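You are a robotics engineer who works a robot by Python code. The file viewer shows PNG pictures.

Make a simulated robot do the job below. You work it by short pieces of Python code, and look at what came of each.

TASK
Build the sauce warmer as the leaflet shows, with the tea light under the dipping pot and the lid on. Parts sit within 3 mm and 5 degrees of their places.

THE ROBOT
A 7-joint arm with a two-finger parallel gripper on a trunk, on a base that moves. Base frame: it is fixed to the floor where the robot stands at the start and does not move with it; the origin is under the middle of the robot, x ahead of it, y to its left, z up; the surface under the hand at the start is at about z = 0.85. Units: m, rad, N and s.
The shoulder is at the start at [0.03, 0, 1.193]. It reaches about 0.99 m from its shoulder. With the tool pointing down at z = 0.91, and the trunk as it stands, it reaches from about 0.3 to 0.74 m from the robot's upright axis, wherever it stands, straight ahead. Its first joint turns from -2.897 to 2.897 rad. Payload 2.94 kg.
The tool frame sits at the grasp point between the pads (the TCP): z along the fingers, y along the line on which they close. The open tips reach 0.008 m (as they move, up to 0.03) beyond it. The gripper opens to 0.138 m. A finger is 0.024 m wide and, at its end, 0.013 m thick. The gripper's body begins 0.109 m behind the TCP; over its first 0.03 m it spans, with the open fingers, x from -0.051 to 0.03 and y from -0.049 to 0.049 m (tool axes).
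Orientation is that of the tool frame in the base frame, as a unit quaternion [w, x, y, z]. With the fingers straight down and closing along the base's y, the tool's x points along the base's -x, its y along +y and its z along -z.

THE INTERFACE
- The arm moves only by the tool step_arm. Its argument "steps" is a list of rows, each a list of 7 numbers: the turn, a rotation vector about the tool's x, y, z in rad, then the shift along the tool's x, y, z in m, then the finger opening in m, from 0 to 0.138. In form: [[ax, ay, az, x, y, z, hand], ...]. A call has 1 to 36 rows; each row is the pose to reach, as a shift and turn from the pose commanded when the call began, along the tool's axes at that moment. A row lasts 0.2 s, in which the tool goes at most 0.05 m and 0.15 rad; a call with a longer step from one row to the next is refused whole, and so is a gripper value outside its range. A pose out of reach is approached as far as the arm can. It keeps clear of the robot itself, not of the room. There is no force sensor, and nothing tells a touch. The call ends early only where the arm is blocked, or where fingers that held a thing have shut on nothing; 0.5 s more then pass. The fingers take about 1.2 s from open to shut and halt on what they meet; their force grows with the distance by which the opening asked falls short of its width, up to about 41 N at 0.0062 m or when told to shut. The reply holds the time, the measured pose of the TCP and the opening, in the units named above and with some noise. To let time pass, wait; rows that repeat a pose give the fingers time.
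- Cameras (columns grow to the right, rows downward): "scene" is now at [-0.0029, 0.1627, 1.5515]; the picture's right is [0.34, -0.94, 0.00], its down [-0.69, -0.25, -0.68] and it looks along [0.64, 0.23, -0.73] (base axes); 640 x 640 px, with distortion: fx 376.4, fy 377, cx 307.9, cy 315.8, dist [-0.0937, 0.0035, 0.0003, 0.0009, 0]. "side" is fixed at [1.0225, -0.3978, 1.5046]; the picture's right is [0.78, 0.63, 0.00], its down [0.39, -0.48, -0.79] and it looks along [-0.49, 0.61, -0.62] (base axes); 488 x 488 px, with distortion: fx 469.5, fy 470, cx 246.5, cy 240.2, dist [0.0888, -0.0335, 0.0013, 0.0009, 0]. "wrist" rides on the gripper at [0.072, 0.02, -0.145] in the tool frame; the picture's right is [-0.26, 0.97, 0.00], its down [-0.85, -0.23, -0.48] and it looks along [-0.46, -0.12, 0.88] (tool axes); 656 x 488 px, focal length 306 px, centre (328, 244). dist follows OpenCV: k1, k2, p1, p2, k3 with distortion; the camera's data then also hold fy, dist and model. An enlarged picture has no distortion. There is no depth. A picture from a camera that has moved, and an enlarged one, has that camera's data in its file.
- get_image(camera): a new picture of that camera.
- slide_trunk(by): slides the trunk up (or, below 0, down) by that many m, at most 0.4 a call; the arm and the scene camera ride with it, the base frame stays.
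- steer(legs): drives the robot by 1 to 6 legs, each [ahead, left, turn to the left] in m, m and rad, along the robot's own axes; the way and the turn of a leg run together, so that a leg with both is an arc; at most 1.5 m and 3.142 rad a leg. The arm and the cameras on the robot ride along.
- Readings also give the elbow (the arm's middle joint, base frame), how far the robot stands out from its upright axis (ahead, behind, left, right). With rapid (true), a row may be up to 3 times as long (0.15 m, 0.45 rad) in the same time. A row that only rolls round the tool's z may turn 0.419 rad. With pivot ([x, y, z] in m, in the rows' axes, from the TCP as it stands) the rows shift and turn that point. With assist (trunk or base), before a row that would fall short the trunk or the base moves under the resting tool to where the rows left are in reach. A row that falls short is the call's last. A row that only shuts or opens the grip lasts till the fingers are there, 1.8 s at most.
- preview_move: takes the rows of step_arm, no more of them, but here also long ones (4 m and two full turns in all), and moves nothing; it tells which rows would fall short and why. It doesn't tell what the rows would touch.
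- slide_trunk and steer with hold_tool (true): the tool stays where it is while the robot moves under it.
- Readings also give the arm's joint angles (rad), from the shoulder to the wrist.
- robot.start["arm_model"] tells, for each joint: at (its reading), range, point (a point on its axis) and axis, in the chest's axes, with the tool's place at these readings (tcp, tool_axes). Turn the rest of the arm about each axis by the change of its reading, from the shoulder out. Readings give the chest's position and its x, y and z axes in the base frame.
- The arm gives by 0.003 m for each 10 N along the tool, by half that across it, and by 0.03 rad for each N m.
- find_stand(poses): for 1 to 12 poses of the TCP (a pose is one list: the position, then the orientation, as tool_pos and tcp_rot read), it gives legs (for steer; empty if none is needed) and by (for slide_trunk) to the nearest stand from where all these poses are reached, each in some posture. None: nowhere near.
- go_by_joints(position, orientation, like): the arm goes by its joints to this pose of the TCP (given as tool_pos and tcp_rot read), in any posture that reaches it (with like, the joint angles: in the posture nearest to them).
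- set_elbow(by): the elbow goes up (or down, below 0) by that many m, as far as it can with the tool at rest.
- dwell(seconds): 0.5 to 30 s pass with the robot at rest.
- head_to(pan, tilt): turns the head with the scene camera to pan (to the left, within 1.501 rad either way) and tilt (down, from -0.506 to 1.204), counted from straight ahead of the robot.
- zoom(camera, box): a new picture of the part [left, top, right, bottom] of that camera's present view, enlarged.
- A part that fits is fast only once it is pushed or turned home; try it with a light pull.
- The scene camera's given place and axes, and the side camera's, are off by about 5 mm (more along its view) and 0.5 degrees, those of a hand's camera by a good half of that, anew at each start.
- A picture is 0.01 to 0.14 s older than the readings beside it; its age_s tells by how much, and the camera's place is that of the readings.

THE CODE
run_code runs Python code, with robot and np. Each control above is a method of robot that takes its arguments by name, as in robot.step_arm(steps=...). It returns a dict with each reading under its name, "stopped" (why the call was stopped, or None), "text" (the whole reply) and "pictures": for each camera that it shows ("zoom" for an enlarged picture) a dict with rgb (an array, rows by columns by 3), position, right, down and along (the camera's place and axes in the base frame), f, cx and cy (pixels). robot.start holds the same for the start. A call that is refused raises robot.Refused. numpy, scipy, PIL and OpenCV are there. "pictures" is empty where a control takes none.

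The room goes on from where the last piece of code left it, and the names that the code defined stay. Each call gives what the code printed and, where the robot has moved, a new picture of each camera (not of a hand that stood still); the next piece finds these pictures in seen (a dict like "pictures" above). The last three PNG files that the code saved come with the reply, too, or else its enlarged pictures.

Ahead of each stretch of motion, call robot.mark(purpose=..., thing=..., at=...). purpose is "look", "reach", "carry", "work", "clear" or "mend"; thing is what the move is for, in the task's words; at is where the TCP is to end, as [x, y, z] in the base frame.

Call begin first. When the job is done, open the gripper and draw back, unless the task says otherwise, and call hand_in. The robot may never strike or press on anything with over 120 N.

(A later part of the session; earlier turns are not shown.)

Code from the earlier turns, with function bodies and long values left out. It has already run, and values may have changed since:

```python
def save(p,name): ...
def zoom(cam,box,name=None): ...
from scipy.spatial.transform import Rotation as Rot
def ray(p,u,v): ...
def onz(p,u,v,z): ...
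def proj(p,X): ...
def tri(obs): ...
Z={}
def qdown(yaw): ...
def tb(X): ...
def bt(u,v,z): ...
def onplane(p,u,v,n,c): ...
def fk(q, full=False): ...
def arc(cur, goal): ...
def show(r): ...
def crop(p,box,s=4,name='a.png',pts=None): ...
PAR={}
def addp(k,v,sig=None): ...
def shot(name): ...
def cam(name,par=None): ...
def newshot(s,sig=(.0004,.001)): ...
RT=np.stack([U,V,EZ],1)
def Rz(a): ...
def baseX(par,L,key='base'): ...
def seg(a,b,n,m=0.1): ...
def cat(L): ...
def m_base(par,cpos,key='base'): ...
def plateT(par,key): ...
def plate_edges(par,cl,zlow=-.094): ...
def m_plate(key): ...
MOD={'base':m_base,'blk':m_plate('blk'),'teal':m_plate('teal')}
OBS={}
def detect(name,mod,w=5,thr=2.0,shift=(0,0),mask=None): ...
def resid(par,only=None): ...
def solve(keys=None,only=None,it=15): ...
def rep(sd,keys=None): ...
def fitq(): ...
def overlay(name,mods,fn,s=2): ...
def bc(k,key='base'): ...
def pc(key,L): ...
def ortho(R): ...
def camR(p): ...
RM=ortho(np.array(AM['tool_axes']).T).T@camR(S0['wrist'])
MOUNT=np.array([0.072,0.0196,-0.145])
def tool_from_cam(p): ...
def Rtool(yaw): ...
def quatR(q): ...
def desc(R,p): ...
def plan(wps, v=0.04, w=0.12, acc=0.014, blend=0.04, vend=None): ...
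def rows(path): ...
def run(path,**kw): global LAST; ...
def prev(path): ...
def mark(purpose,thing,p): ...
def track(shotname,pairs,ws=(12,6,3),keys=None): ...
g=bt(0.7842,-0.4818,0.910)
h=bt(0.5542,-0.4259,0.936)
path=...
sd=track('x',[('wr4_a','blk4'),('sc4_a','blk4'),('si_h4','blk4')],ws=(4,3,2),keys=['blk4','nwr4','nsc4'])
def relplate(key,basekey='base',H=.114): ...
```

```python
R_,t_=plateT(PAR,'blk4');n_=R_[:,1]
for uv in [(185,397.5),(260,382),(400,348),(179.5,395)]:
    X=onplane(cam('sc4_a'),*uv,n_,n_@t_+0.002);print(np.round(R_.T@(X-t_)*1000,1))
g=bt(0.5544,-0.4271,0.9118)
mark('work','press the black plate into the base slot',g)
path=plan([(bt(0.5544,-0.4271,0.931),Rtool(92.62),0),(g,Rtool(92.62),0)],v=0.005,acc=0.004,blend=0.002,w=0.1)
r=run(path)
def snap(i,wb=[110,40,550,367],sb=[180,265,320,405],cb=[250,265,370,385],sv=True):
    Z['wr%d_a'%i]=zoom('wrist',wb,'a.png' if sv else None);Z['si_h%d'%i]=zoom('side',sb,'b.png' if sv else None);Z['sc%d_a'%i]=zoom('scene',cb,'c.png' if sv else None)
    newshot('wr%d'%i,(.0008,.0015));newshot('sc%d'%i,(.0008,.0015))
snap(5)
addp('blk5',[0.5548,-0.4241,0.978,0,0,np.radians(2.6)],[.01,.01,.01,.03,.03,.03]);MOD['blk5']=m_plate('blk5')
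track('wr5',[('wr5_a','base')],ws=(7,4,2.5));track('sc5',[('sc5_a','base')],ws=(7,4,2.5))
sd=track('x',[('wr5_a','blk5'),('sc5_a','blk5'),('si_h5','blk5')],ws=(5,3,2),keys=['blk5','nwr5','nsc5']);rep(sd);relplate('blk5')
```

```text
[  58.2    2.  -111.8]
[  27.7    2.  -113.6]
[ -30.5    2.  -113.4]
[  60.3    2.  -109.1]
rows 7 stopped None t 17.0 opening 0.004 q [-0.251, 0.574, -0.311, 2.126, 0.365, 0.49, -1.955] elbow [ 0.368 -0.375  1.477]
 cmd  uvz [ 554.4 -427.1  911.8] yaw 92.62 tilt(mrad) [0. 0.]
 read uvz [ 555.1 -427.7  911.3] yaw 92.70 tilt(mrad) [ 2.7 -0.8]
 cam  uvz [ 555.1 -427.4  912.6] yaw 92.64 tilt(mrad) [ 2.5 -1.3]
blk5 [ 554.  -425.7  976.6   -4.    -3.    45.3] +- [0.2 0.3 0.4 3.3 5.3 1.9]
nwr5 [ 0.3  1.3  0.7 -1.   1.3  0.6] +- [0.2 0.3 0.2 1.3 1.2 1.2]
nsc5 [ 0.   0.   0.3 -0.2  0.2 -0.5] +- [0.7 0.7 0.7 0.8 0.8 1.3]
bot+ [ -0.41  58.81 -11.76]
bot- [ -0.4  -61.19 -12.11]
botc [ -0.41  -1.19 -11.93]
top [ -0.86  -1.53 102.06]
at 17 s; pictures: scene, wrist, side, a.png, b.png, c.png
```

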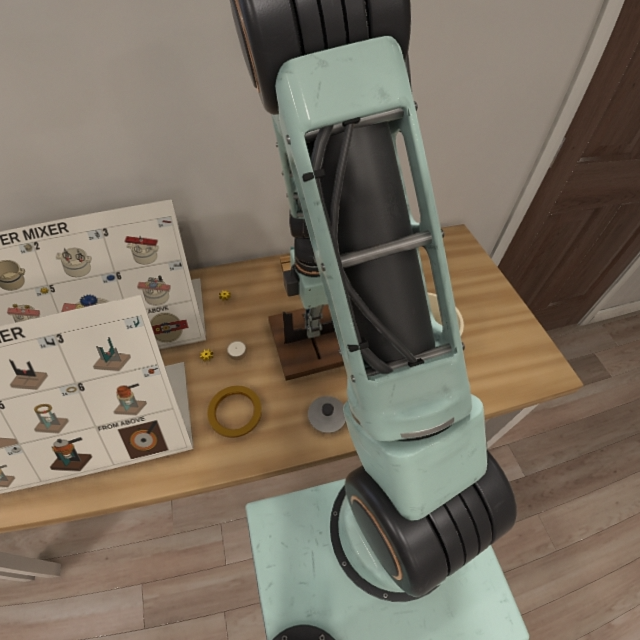

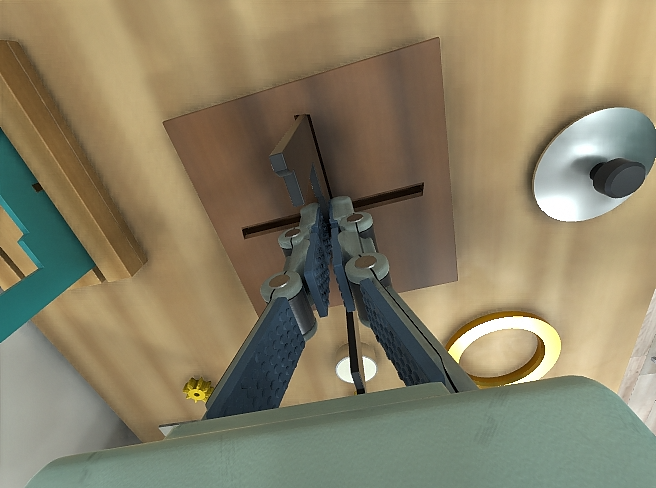

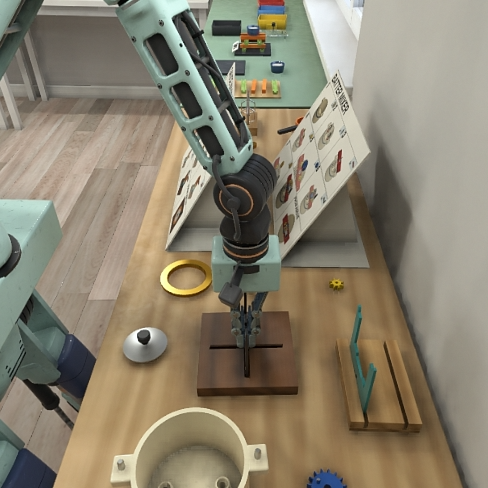

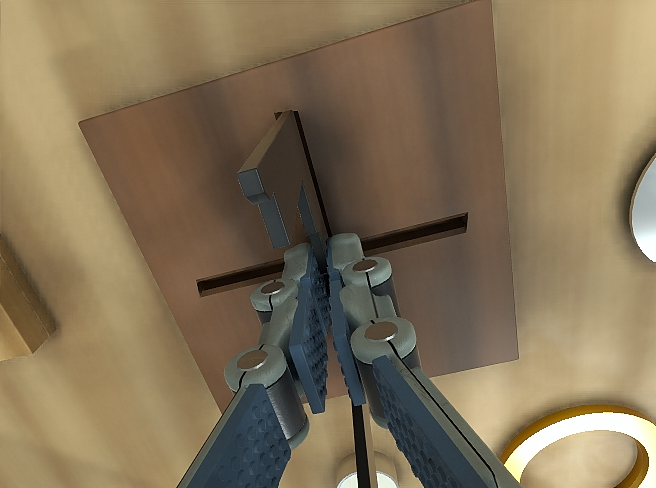

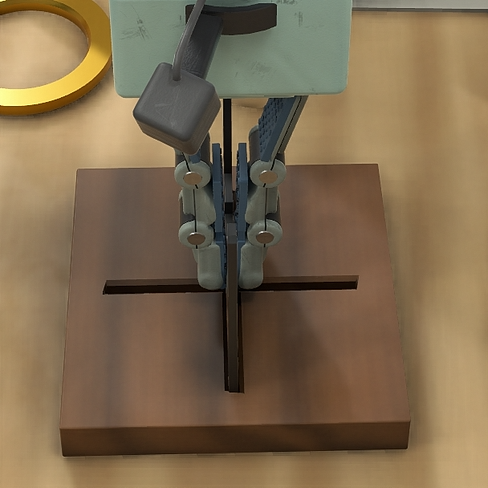

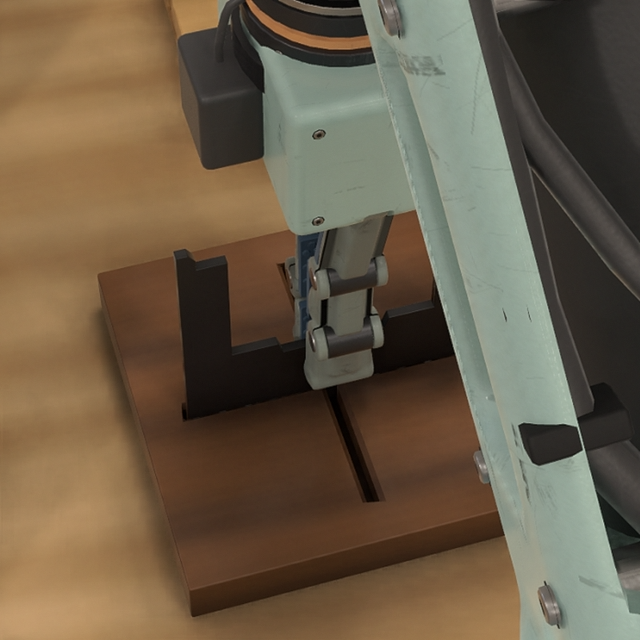

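```python
g=bt(0.5547,-0.4260,0.9090)
mark('work','press the black plate into the base slot',g)
path=[(bt(0.5547,-0.4261,0.9116),Rtool(92.62),0),(bt(0.5547,-0.4260,0.9103),Rtool(92.62),0),(g,Rtool(92.62),0)]
r=run(path)
snap(6)
def fitplate(i,key,init,ws=(5,3,2)):
    addp(key,init,[.01,.01,.01,.03,.03,.03]);MOD[key]=m_plate(key)
    track('wr%d'%i,[('wr%d_a'%i,'base')],ws=(7,4,2.5));track('sc%d'%i,[('sc%d_a'%i,'base')],ws=(7,4,2.5))
    sd=track('x',[('wr%d_a'%i,key),('sc%d_a'%i,key),('si_h%d'%i,key)],ws=ws,keys=[key,'nwr%d'%i,'nsc%d'%i]);rep(sd);relplate(key)
fitplate(6,'blk6',PAR['blk5'].copy())
def basemoved(name):
    addp('btmp',PAR['base'].copy(),[.005,.005,.0002,.03]);MOD['btmp']=lambda par,c:m_base(par,c,'btmp')
    track('x',[(name,'btmp')],ws=(5,3,2.5),keys=['btmp']);print('base shift',np.round((PAR['btmp']-PAR['base'])*1000,2));del OBS[(name,'btmp')];out=PAR.pop('btmp');return out
for n in ['si_base','si_h4','si_h5','si_h6']: basemoved(n)
```

```text
rows 3 stopped None t 17.8 opening 0.004 q [-0.257, 0.579, -0.311, 2.121, 0.363, 0.492, -1.946] elbow [ 0.367 -0.373  1.477]
 cmd  uvz [ 554.7 -426.   909. ] yaw 92.62 tilt(mrad) [0. 0.]
 read uvz [ 554.8 -427.   910.5] yaw 92.70 tilt(mrad) [0. 0.]
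 cam  uvz [ 555.5 -425.7  912.7] yaw 92.58 tilt(mrad) [-0.8  0.2]
blk6 [ 554.6 -424.3  976.    -1.5    2.1   44. ] +- [0.2 0.3 0.4 3.4 5.5 2. ]
nwr6 [ 0.1  0.5  1.  -0.7  1.4  0.7] +- [0.2 0.3 0.2 1.3 1.2 1.2]
nsc6 [ 0.   0.1  0.2 -0.2  0.2 -0.6] +- [0.7 0.7 0.7 0.8 0.8 1.3]
bot+ [  0.02  59.57 -12.71]
bot- [ -0.12 -60.43 -12.45]
botc [ -0.05  -0.43 -12.58]
top [ -0.22  -0.18 101.42]
base shift [-0.02 -0.01  0.01  0.03]
base shift [-0.09 -0.04  0.03 -0.9 ]
base shift [-0.11 -0.16  0.02 -0.24]
base shift [-0.14 -0.15  0.02 -0.1 ]
at 18 s; pictures: scene, wrist, side, a.png, b.png, c.png
```

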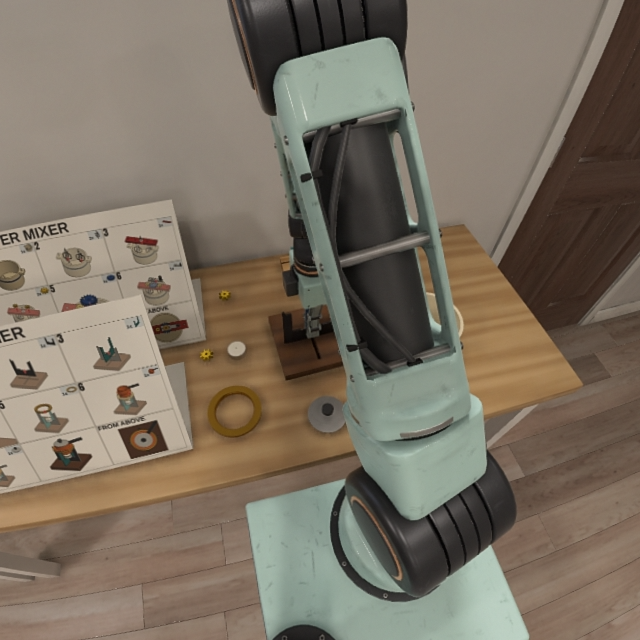

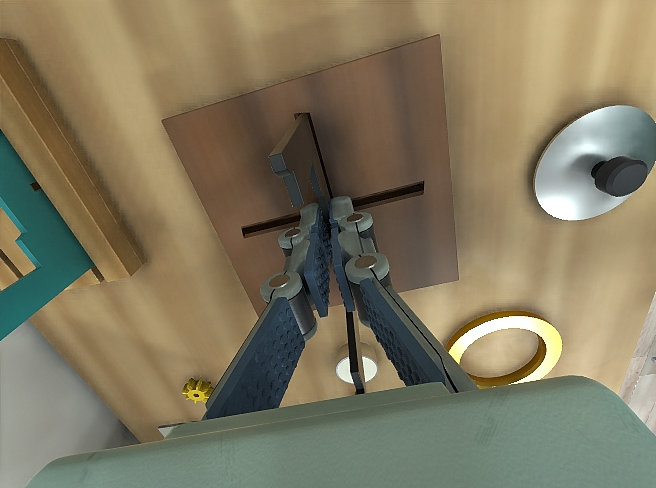

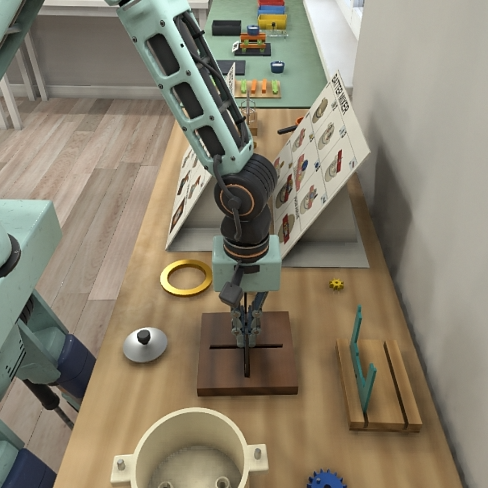

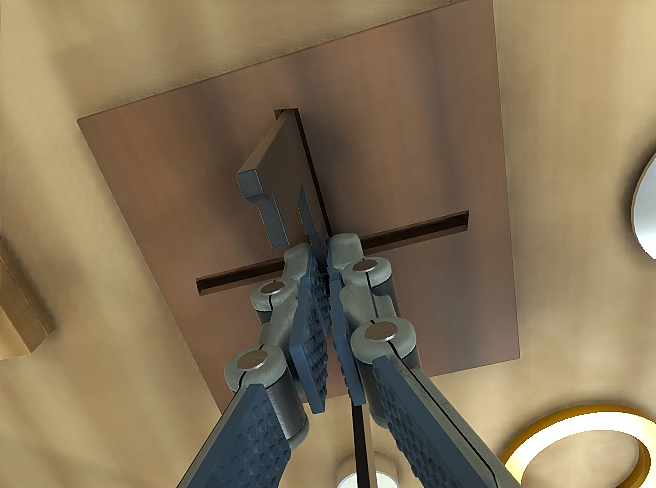

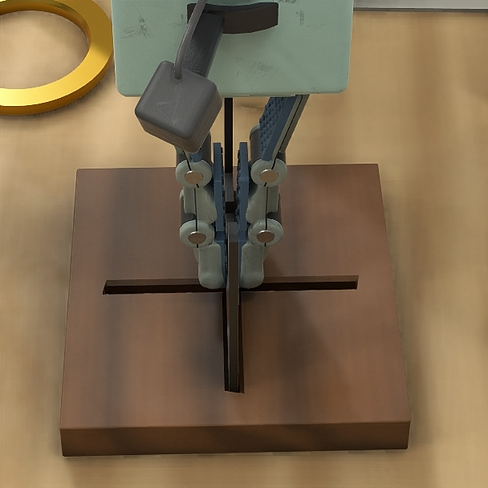

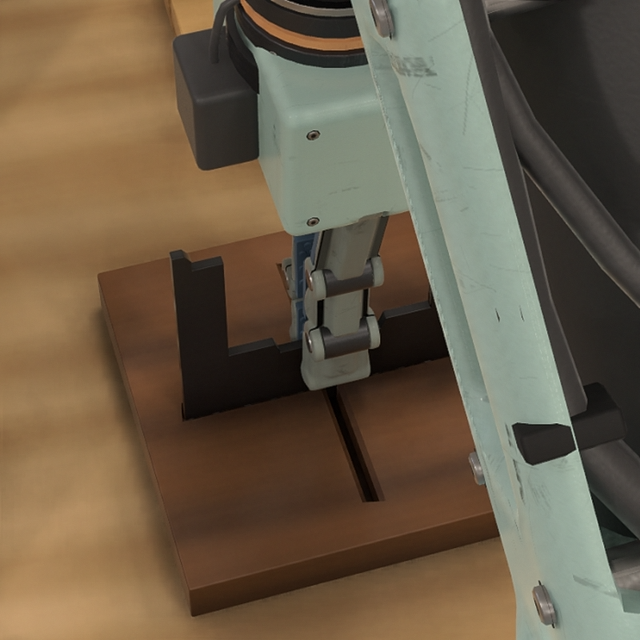

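```python
def bright(p,box,s,name,gam=0.45):
    im=(255*(p['rgb']/255.)**gam).astype(np.uint8);crop(im,box,s,name)
bright(Z['si_slot'],[195,35,275,115],8,'a.png')
for d in (0,.008,.010,.012,.014):
    print(d,(proj(cam('si_slot'),baseX(PAR,[[0,.0608,-d]]))-[195,35])*8)
z=zoom('scene',[290,315,330,355]);bright(z,[0,0,640,640],1,'b.png')
```

```text
0 [[302.5933 157.1548]]
0.008 [[303.2681 297.9291]]
0.01 [[303.4356 332.8645]]
0.012 [[303.6026 367.6975]]
0.014 [[303.7691 402.4287]]
at 18 s; pictures: a.png, b.png
```

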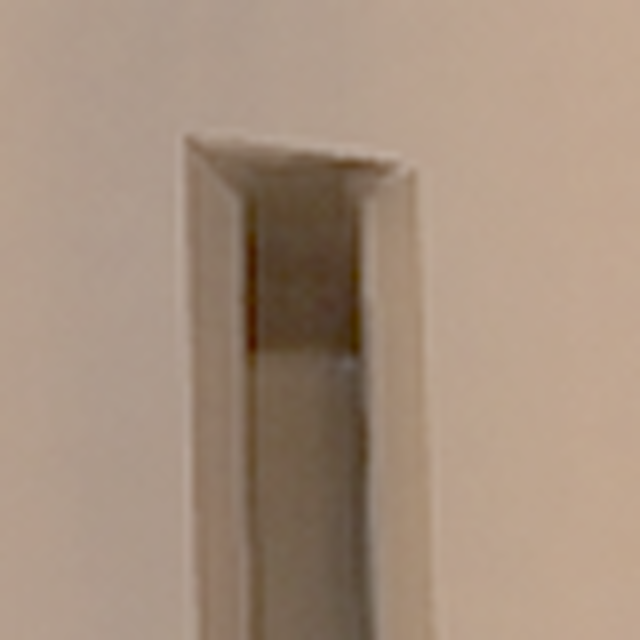

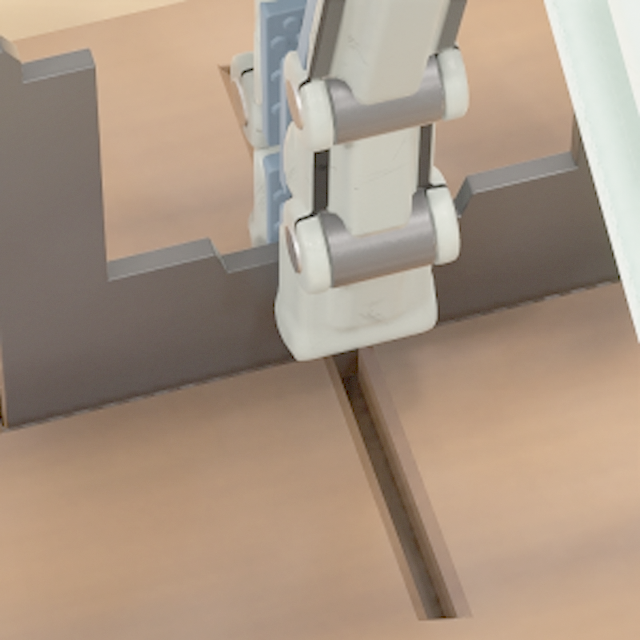

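```python
up=bt(0.5547,-0.4260,0.912)
mark('clear','black plate of the sauce warmer',up)
r=run([(up,Rtool(92.62),0.022)])
g=bt(0.7283,-0.4620,0.910)
mark('reach','teal plate of the sauce warmer',g)
path=plan([(bt(0.5547,-0.4260,1.0),Rtool(92.62),0.024),(bt(0.64,-0.445,1.025),Rtool(91.4),0.024),(bt(0.7283,-0.4620,1.02),Rtool(90.25),0.024),(bt(0.7283,-0.4620,0.945),Rtool(90.25),0.024)],v=0.035,acc=0.01,blend=[0.04,0.04,0.035])
r=run(path)
Z['wr7_a']=zoom('wrist',[150,20,550,318],'a.png');Z['wr7_base']=zoom('wrist',[356,40,656,263])
Z['si_h7']=zoom('side',[310,298,450,438],'b.png');Z['si_b7']=zoom('side',[180,265,320,405],'c.png')
newshot('wr7',(.0008,.0015))
rep(track('wr7',[('wr7_a','teal'),('wr7_base','base')],ws=(7,4,2.5)))
def tool_true(name):
    # tool pose from the fitted wrist camera
    c=cam(name);o=PAR['wr'];Rc=camR(c);Rn=Rc@Rot.from_rotvec(o[3:]).as_matrix().T
    R=Rn@RM.T;return R,c['position']-Rn@o[:3]-R@MOUNT
for n in ['wr2_rack','wr4_a','wr5_a','wr6_a','wr7_a']: print(n,desc(*tool_true(n)))
```

```text
rows 1 stopped None t 18.6 opening 0.0222 q [-0.257, 0.576, -0.312, 2.122, 0.361, 0.494, -1.944] elbow [ 0.367 -0.373  1.476]
 cmd  uvz [ 554.7 -426.   912. ] yaw 92.62 tilt(mrad) [0. 0.]
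 read uvz [ 556.3 -426.1  912.4] yaw 92.70 tilt(mrad) [0. 0.]
 cam  uvz [ 554.9 -425.4  912.4] yaw 92.59 tilt(mrad) [0.1 1.2]
rows 13 stopped None t 21.7 opening 0.0247 q [-0.162, 0.859, -0.363, 1.426, 0.339, 0.92, -1.866] elbow [ 0.441 -0.387  1.404]
 cmd  uvz [ 728.3 -462.   945. ] yaw 90.25 tilt(mrad) [0. 0.]
 read uvz [ 729.  -461.8  945.5] yaw 90.19 tilt(mrad) [-2.7  0.9]
 cam  uvz [ 728.6 -462.6  945.5] yaw 90.20 tilt(mrad) [-4.1  0.7]
nwr7 [-0.6  1.4  0.2 -0.7  0.8 -0. ] +- [0.2 0.3 0.3 1.3 1.1 0.9]
wr2_rack uvz [ 784.9 -480.2  969.1] yaw 90.17 tilt(mrad) [0.5 2.9]
wr4_a uvz [ 555.3 -423.2  935.7] yaw 92.63 tilt(mrad) [2.2 2.8]
wr5_a uvz [ 555.  -425.7  912.7] yaw 92.65 tilt(mrad) [ 3.8 -0.1]
wr6_a uvz [ 555.4 -424.6  912.1] yaw 92.59 tilt(mrad) [0.2 1.5]
wr7_a uvz [ 729.4 -461.4  946.1] yaw 90.23 tilt(mrad) [-3.3  1.1]
at 22 s; pictures: scene, wrist, side, a.png, b.png, c.png
```

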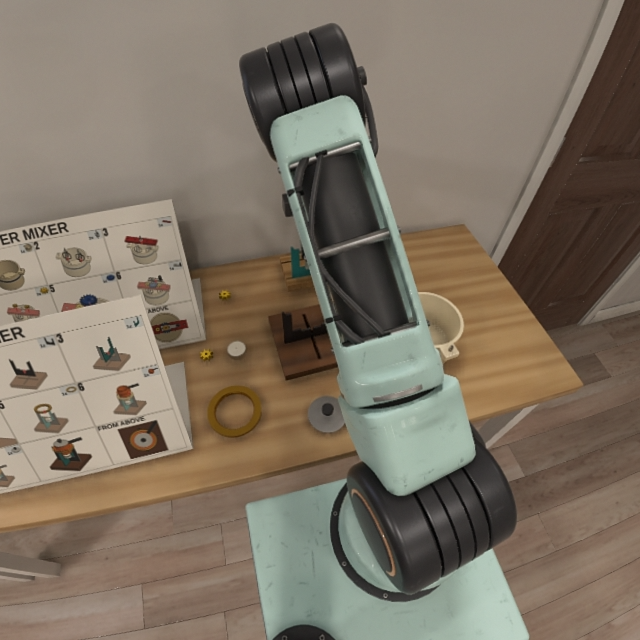

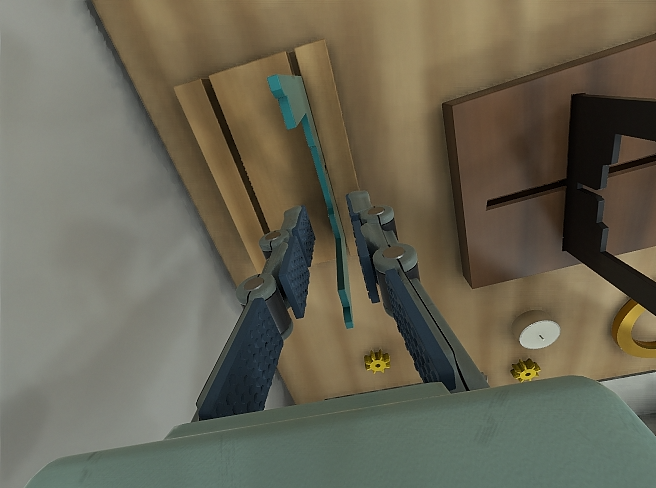

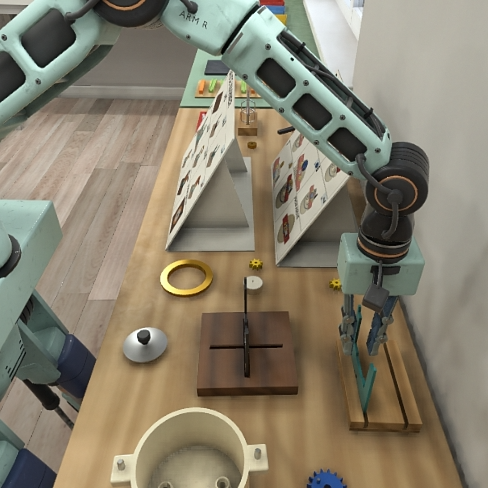

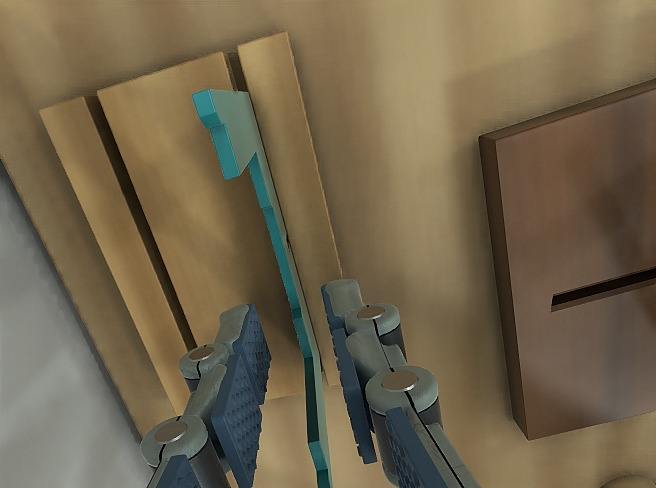

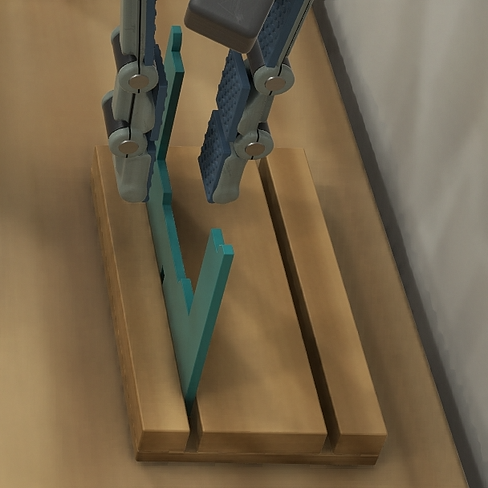

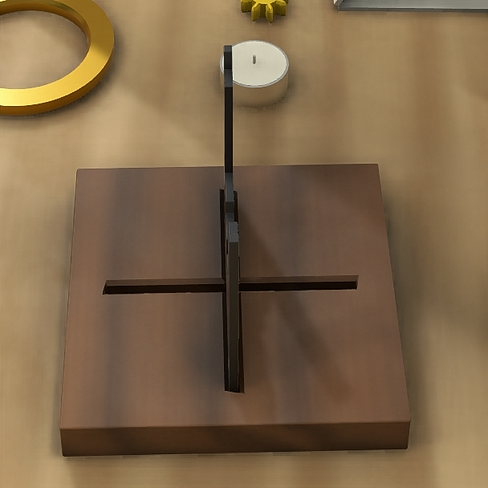

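```python
g=bt(0.7283,-0.4612,0.910)
mark('reach','teal plate of the sauce warmer',g)
path=plan([(g,Rtool(90.25),0.02)],v=0.02,acc=0.01,vend=0.006)
path.append((g,Rtool(90.25),0.0))
r=run(path)
assert 0.002<r['opening']<0.006
h=bt(0.5739,-0.4246,0.961)
mark('carry','teal plate of the sauce warmer',bt(0.5739,-0.4246,0.912))
path=plan([(bt(0.7283,-0.4612,0.94),Rtool(90.25),0),(bt(0.7283,-0.4612,0.96),Rtool(88),0),(bt(0.705,-0.44,1.0),Rtool(50),0),(bt(0.645,-0.4225,1.0),Rtool(6),0),(bt(0.5739,-0.4246,0.99),Rtool(2.6),0),(h,Rtool(2.6),0)],v=0.035,acc=0.008,blend=[0.01,0.02,0.03,0.03,0.025])
r=run(path)
snap(8)
```

```text
rows 6 stopped None t 23.5 opening 0.004 q [-0.162, 0.92, -0.358, 1.429, 0.372, 0.86, -1.883] elbow [ 0.452 -0.38   1.388]
 cmd  uvz [ 728.3 -461.2  910. ] yaw 90.25 tilt(mrad) [0. 0.]
 read uvz [ 728.8 -461.6  909.6] yaw 90.19 tilt(mrad) [-2.7  0.9]
 cam  uvz [ 728.6 -460.7  910.1] yaw 90.24 tilt(mrad) [-3.3  1.6]
rows 20 stopped None t 27.9 opening 0.004 q [-0.607, 0.606, -0.75, 2.049, 0.627, 0.726, -0.592] elbow [ 0.349 -0.312  1.477]
 cmd  uvz [ 573.9 -424.6  961. ] yaw 2.60 tilt(mrad) [0. 0.]
 read uvz [ 576.  -426.3  959.9] yaw 2.63 tilt(mrad) [-1.9  0.6]
 cam  uvz [ 574.  -424.4  960.1] yaw 2.84 tilt(mrad) [1.8 0.4]
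at 28 s; pictures: scene, wrist, side, a.png, b.png, c.png
```

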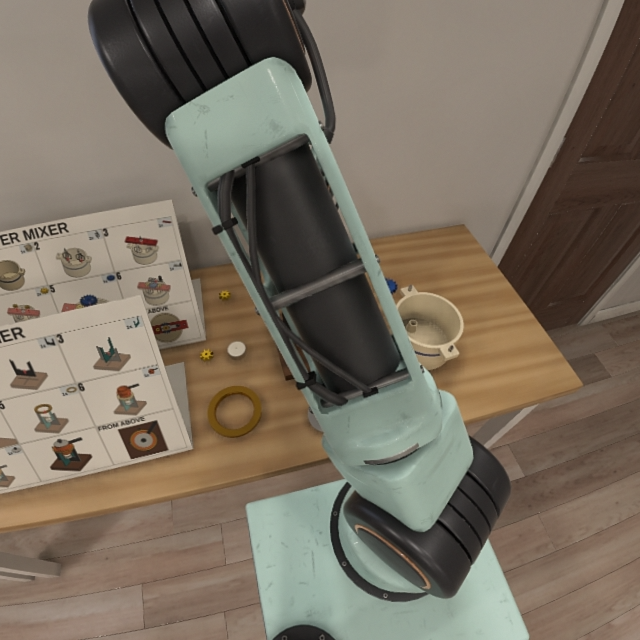

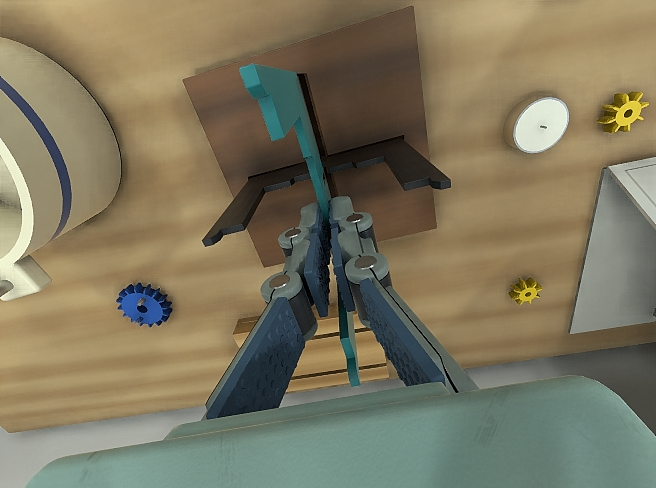

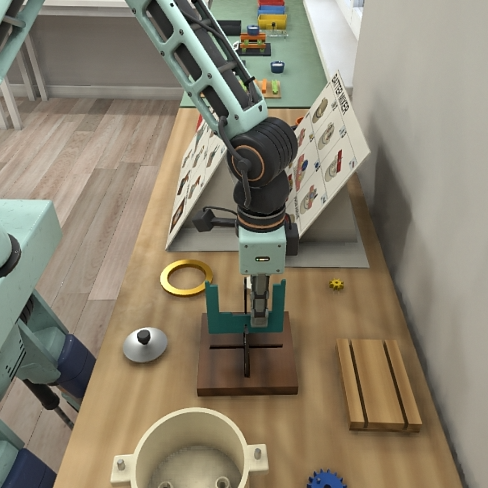

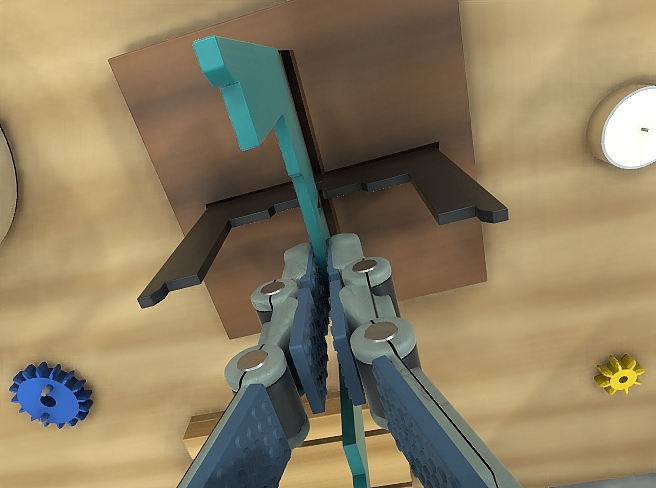

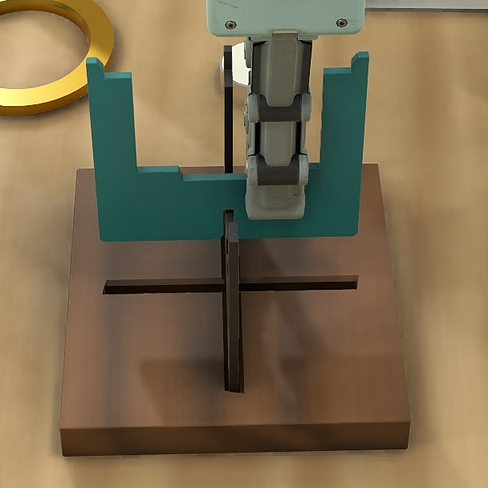

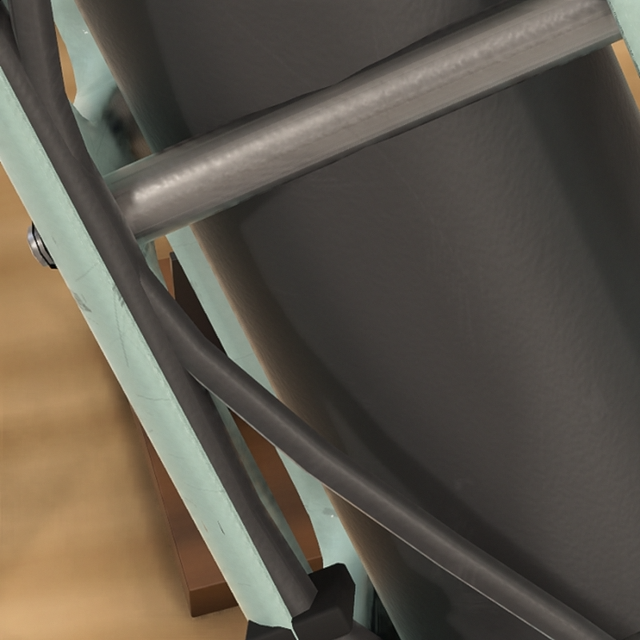

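```python
addp('teal8',[0.5548,-0.4241,1.0244,0,0,np.radians(2.6-90)],[.01,.01,.01,.03,.03,.03]);MOD['teal8']=m_plate('teal8')
addp('blkF',PAR['blk6'].copy(),[.003,.003,.003,.03,.01,.02]);MOD['blkF']=m_plate('blkF')
track('wr8',[('wr8_a','base')],ws=(7,4,2.5))
sd=track('x',[('wr8_a','teal8'),('si_h8','teal8'),('wr8_a','blkF'),('si_b7','blkF'),('wr7_base','blkF')],ws=(7,4,2),keys=['teal8','nwr8','blkF']);rep(sd)
relplate('teal8');print();relplate('blkF');print(desc(*tool_true('wr8_a')))
overlay('wr8_a',['base','teal8','blkF'],'a.png');overlay('si_h8',['base','teal8'],'b.png')
```

```text
teal8 [  553.6  -424.6  1024.1    -5.5    -0.3 -1521.9] +- [0.2 0.2 0.3 3.3 3.5 2.1]
nwr8 [-0.2  0.6 -0.2  0.  -0.3  0.4] +- [0.3 0.3 0.3 1.1 1.3 1.2]
blkF [ 554.8 -424.4  975.8    0.     0.5   45.3] +- [0.2 0.2 0.2 3.2 3.8 1.9]
bot+ [58.87 -0.79 35.59]
bot- [-61.13  -1.24  35.56]
botc [-1.13 -1.01 35.57]
top [ -1.16  -0.38 149.57]

bot+ [ -0.03  59.64 -12.73]
bot- [ -0.01 -60.36 -12.67]
botc [ -0.02  -0.36 -12.7 ]
top [ -0.01  -0.3  101.3 ]
uvz [ 574.4 -424.7  960.6] yaw 2.82 tilt(mrad) [1.8 0.5]
at 28 s; pictures: a.png, b.png
```

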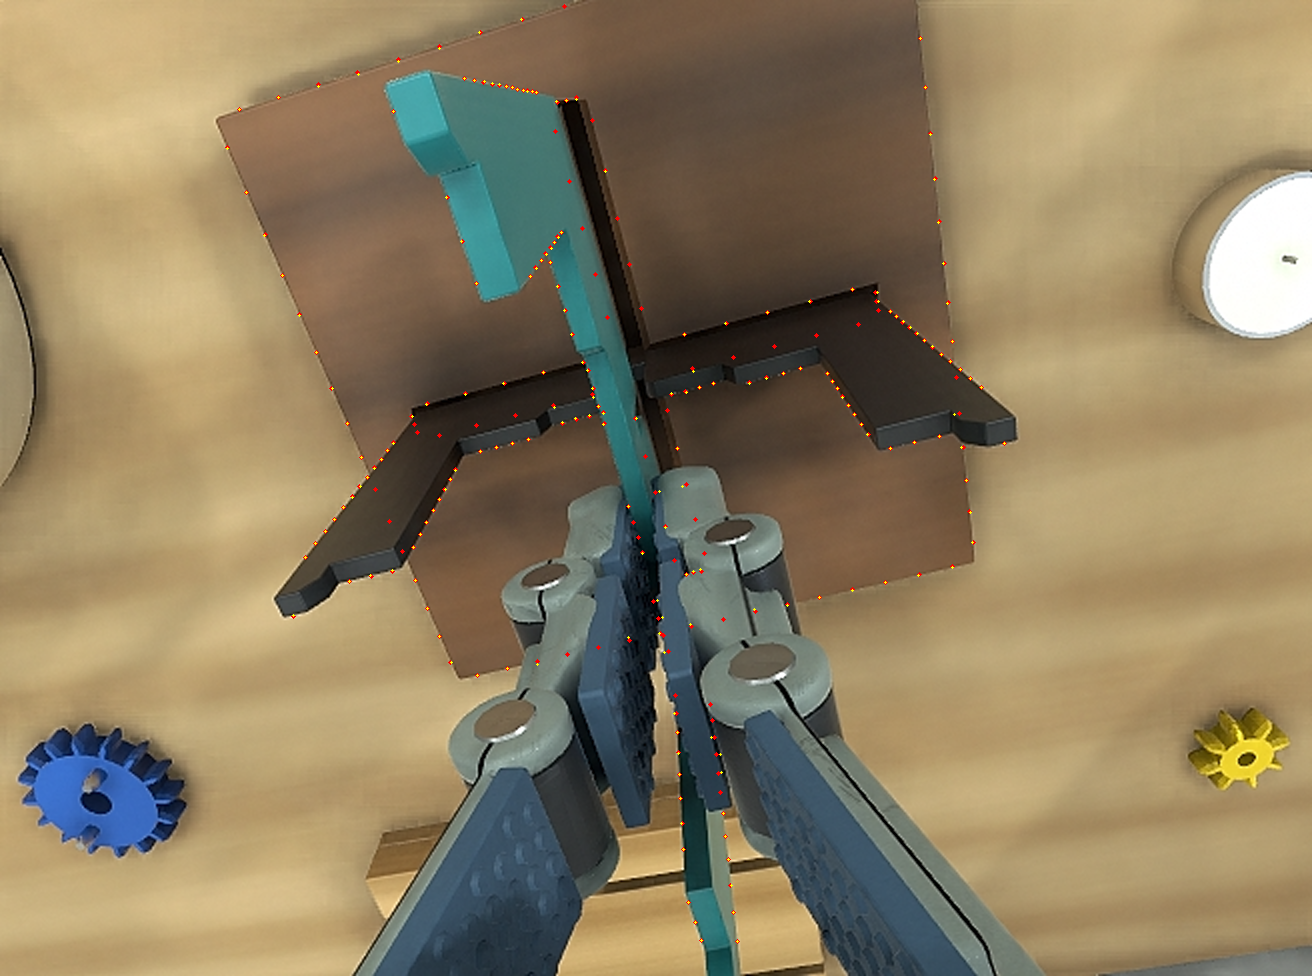

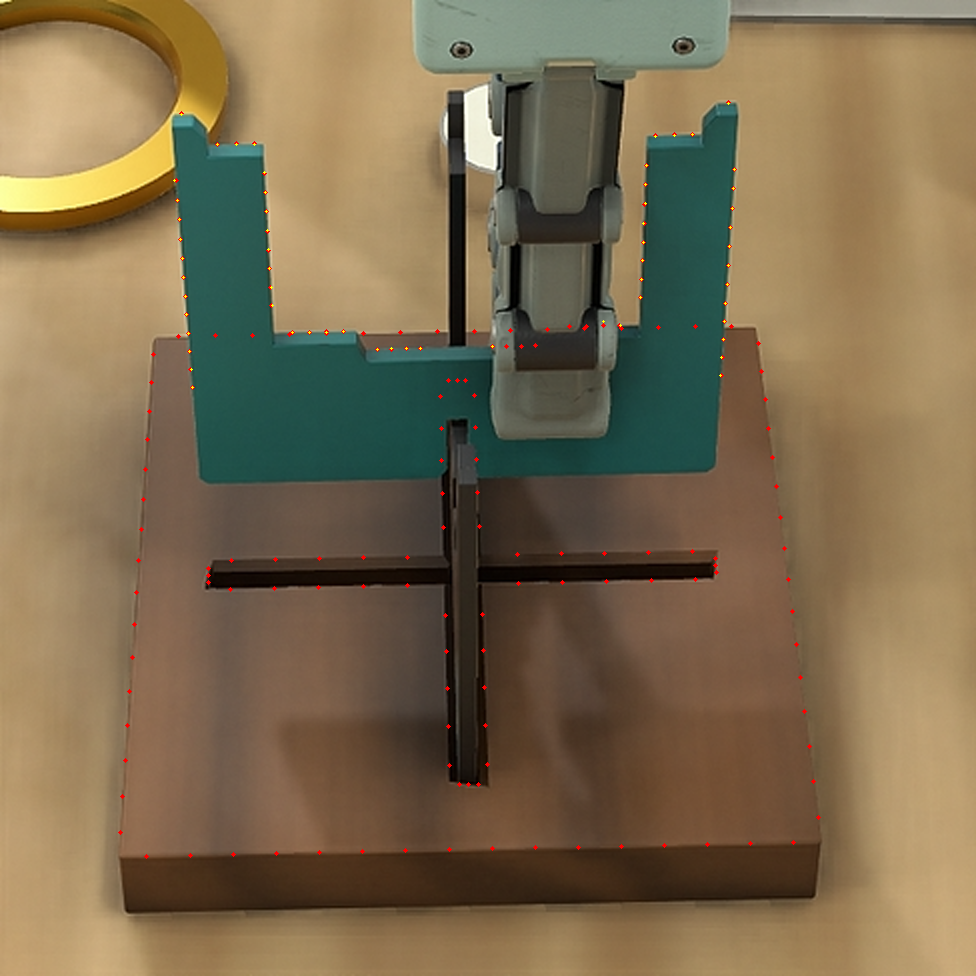

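```python
mark('carry','teal plate of the sauce warmer',bt(0.5750,-0.4239,0.912))
path=plan([(bt(0.5750,-0.4239,0.956),Rtool(2.45),0),(bt(0.5750,-0.4239,0.937),Rtool(2.45),0)],v=0.007,acc=0.004,blend=0.002)
r=run(path)
snap(9,sv=False)
def fitteal(i,key,init):
    addp(key,init,[.01,.01,.01,.03,.03,.03]);MOD[key]=m_plate(key)
    track('wr%d'%i,[('wr%d_a'%i,'base')],ws=(7,4,2.5))
    sd=track('x',[('wr%d_a'%i,key),('si_h%d'%i,key)],ws=(7,4,2),keys=[key,'nwr%d'%i]);rep(sd)
    relplate(key);print(desc(*tool_true('wr%d_a'%i)))
fitteal(9,'teal9',[0.5548,-0.4241,1.0,0,0,np.radians(2.6-90)])
overlay('wr9_a',['base','teal9','blkF'],'a.png');overlay('si_h9',['base','teal9'],'b.png')
```

```text
rows 6 stopped None t 29.5 opening 0.004 q [-0.572, 0.649, -0.702, 2.054, 0.672, 0.677, -0.614] elbow [ 0.362 -0.311  1.465]
 cmd  uvz [ 575.  -423.9  937. ] yaw 2.45 tilt(mrad) [0. 0.]
 read uvz [ 574.5 -424.2  936.6] yaw 2.23 tilt(mrad) [0. 0.]
 cam  uvz [ 574.5 -423.7  937.9] yaw 2.22 tilt(mrad) [1. 1.]
teal9 [  553.8  -422.5  1001.1    -4.1    -1.4 -1532.1] +- [0.2 0.2 0.3 3.5 3.6 2.2]
nwr9 [ 0.8 -0.2  0.2  0.6  0.7  0.1] +- [0.3 0.3 0.3 1.2 1.3 1.3]
bot+ [59.23  0.78 12.65]
bot- [-60.77   1.56  12.48]
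botc [-0.77  1.17 12.56]
top [ -0.93   1.64 126.56]
uvz [ 574.6 -422.8  937.6] yaw 2.23 tilt(mrad) [1.8 1.4]
at 30 s; pictures: scene, wrist, side, a.png, b.png
```

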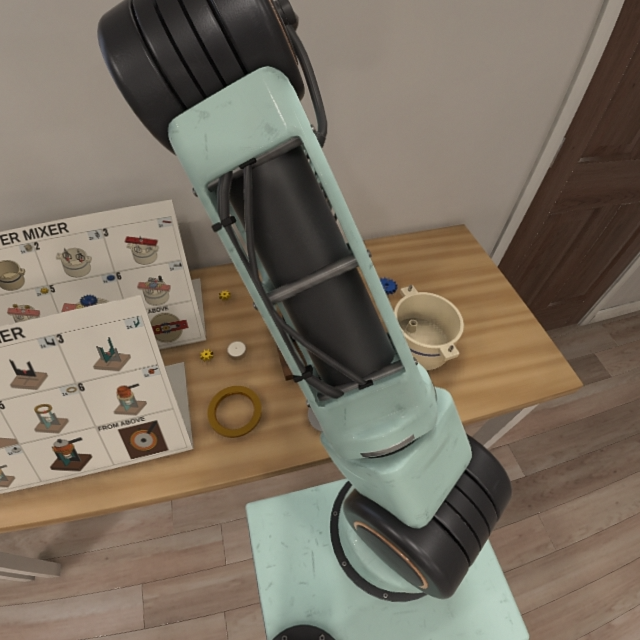

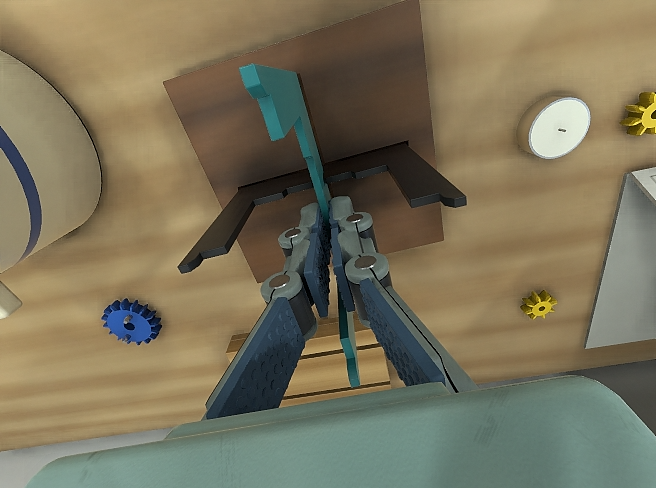

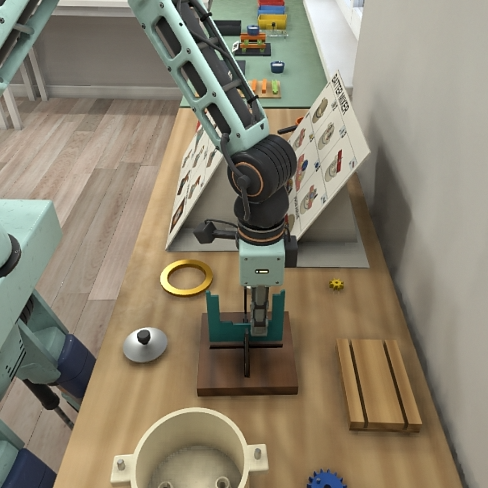

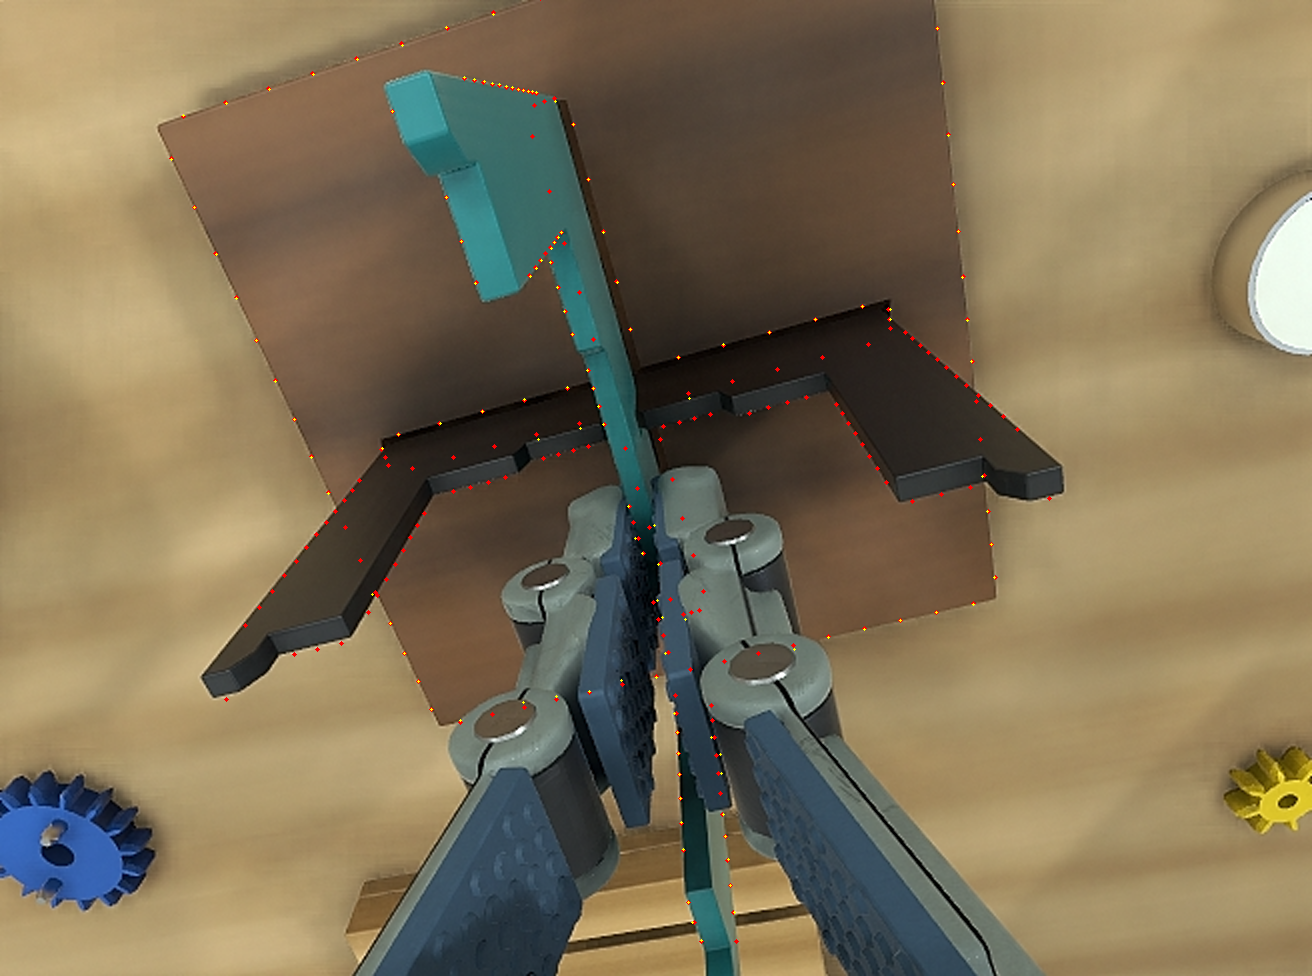

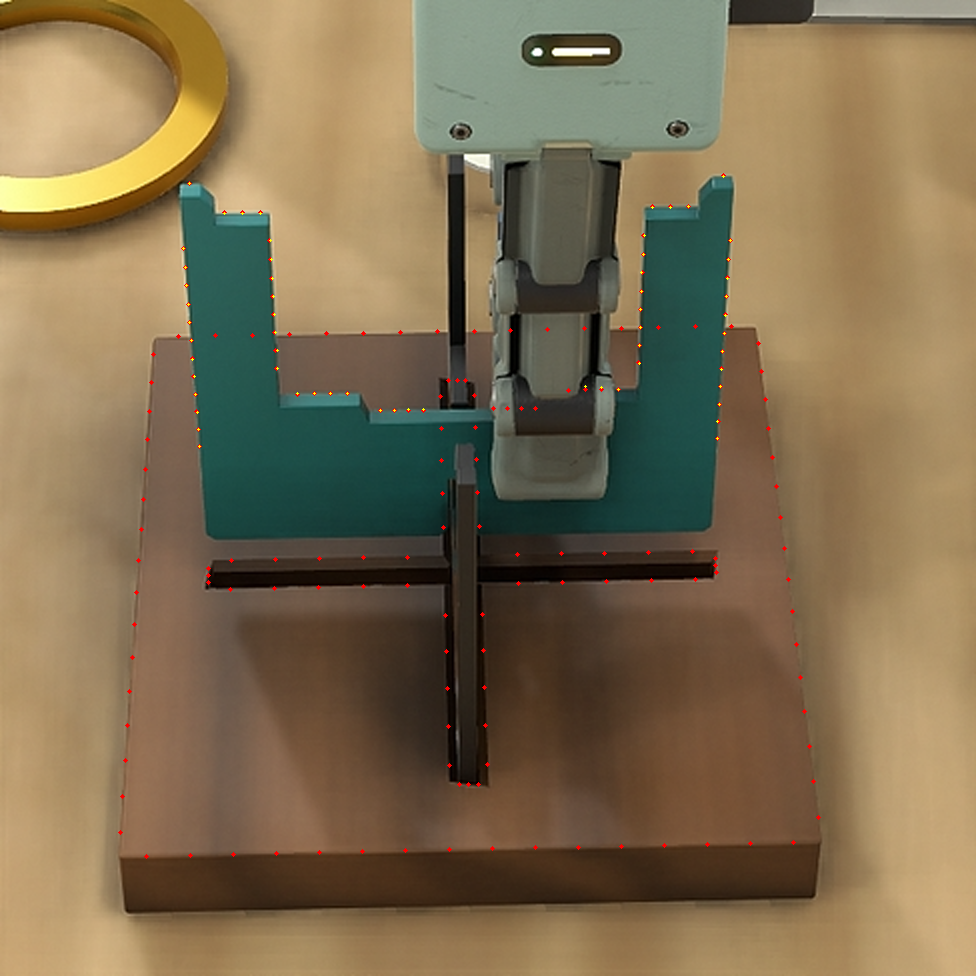

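```python
g=bt(0.5757,-0.4249,0.9092)
mark('work','press the teal plate home over the black plate',g)
path=plan([(bt(0.5757,-0.4249,0.934),Rtool(2.65),0),(g,Rtool(2.65),0)],v=0.0045,acc=0.004,blend=0.001)
r=run(path)
snap(10,sv=False)
fitteal(10,'teal10',[0.5548,-0.4241,0.976,0,0,np.radians(2.6-90)])
basemoved('si_h10')
overlay('wr10_a',['base','teal10','blkF'],'a.png');overlay('si_h10',['base','teal10'],'b.png')
```

```text
rows 8 stopped None t 31.4 opening 0.004 q [-0.522, 0.7, -0.641, 2.047, 0.717, 0.627, -0.66] elbow [ 0.38  -0.313  1.452]
 cmd  uvz [ 575.7 -424.9  909.2] yaw 2.65 tilt(mrad) [0. 0.]
 read uvz [ 577.5 -425.1  911.3] yaw 2.74 tilt(mrad) [-0.6 -1.9]
 cam  uvz [ 575.8 -424.1  911.7] yaw 2.87 tilt(mrad) [0.5 1.2]
teal10 [  555.6  -423.7   975.8    -3.4     2.4 -1521.6] +- [0.2 0.2 0.3 3.4 3.6 2.2]
nwr10 [ 0.5  0.4 -0.2 -0.2  0.2  0.5] +- [0.3 0.3 0.2 1.3 1.3 1.3]
bot+ [ 60.62   0.28 -12.9 ]
bot- [-59.38  -0.2  -12.61]
botc [  0.62   0.04 -12.75]
top [  0.9    0.42 101.25]
uvz [ 576.1 -423.7  912.1] yaw 2.85 tilt(mrad) [0.9 1. ]
base shift [-0.05 -0.21  0.04  0.42]
at 31 s; pictures: scene, wrist, side, a.png, b.png
```

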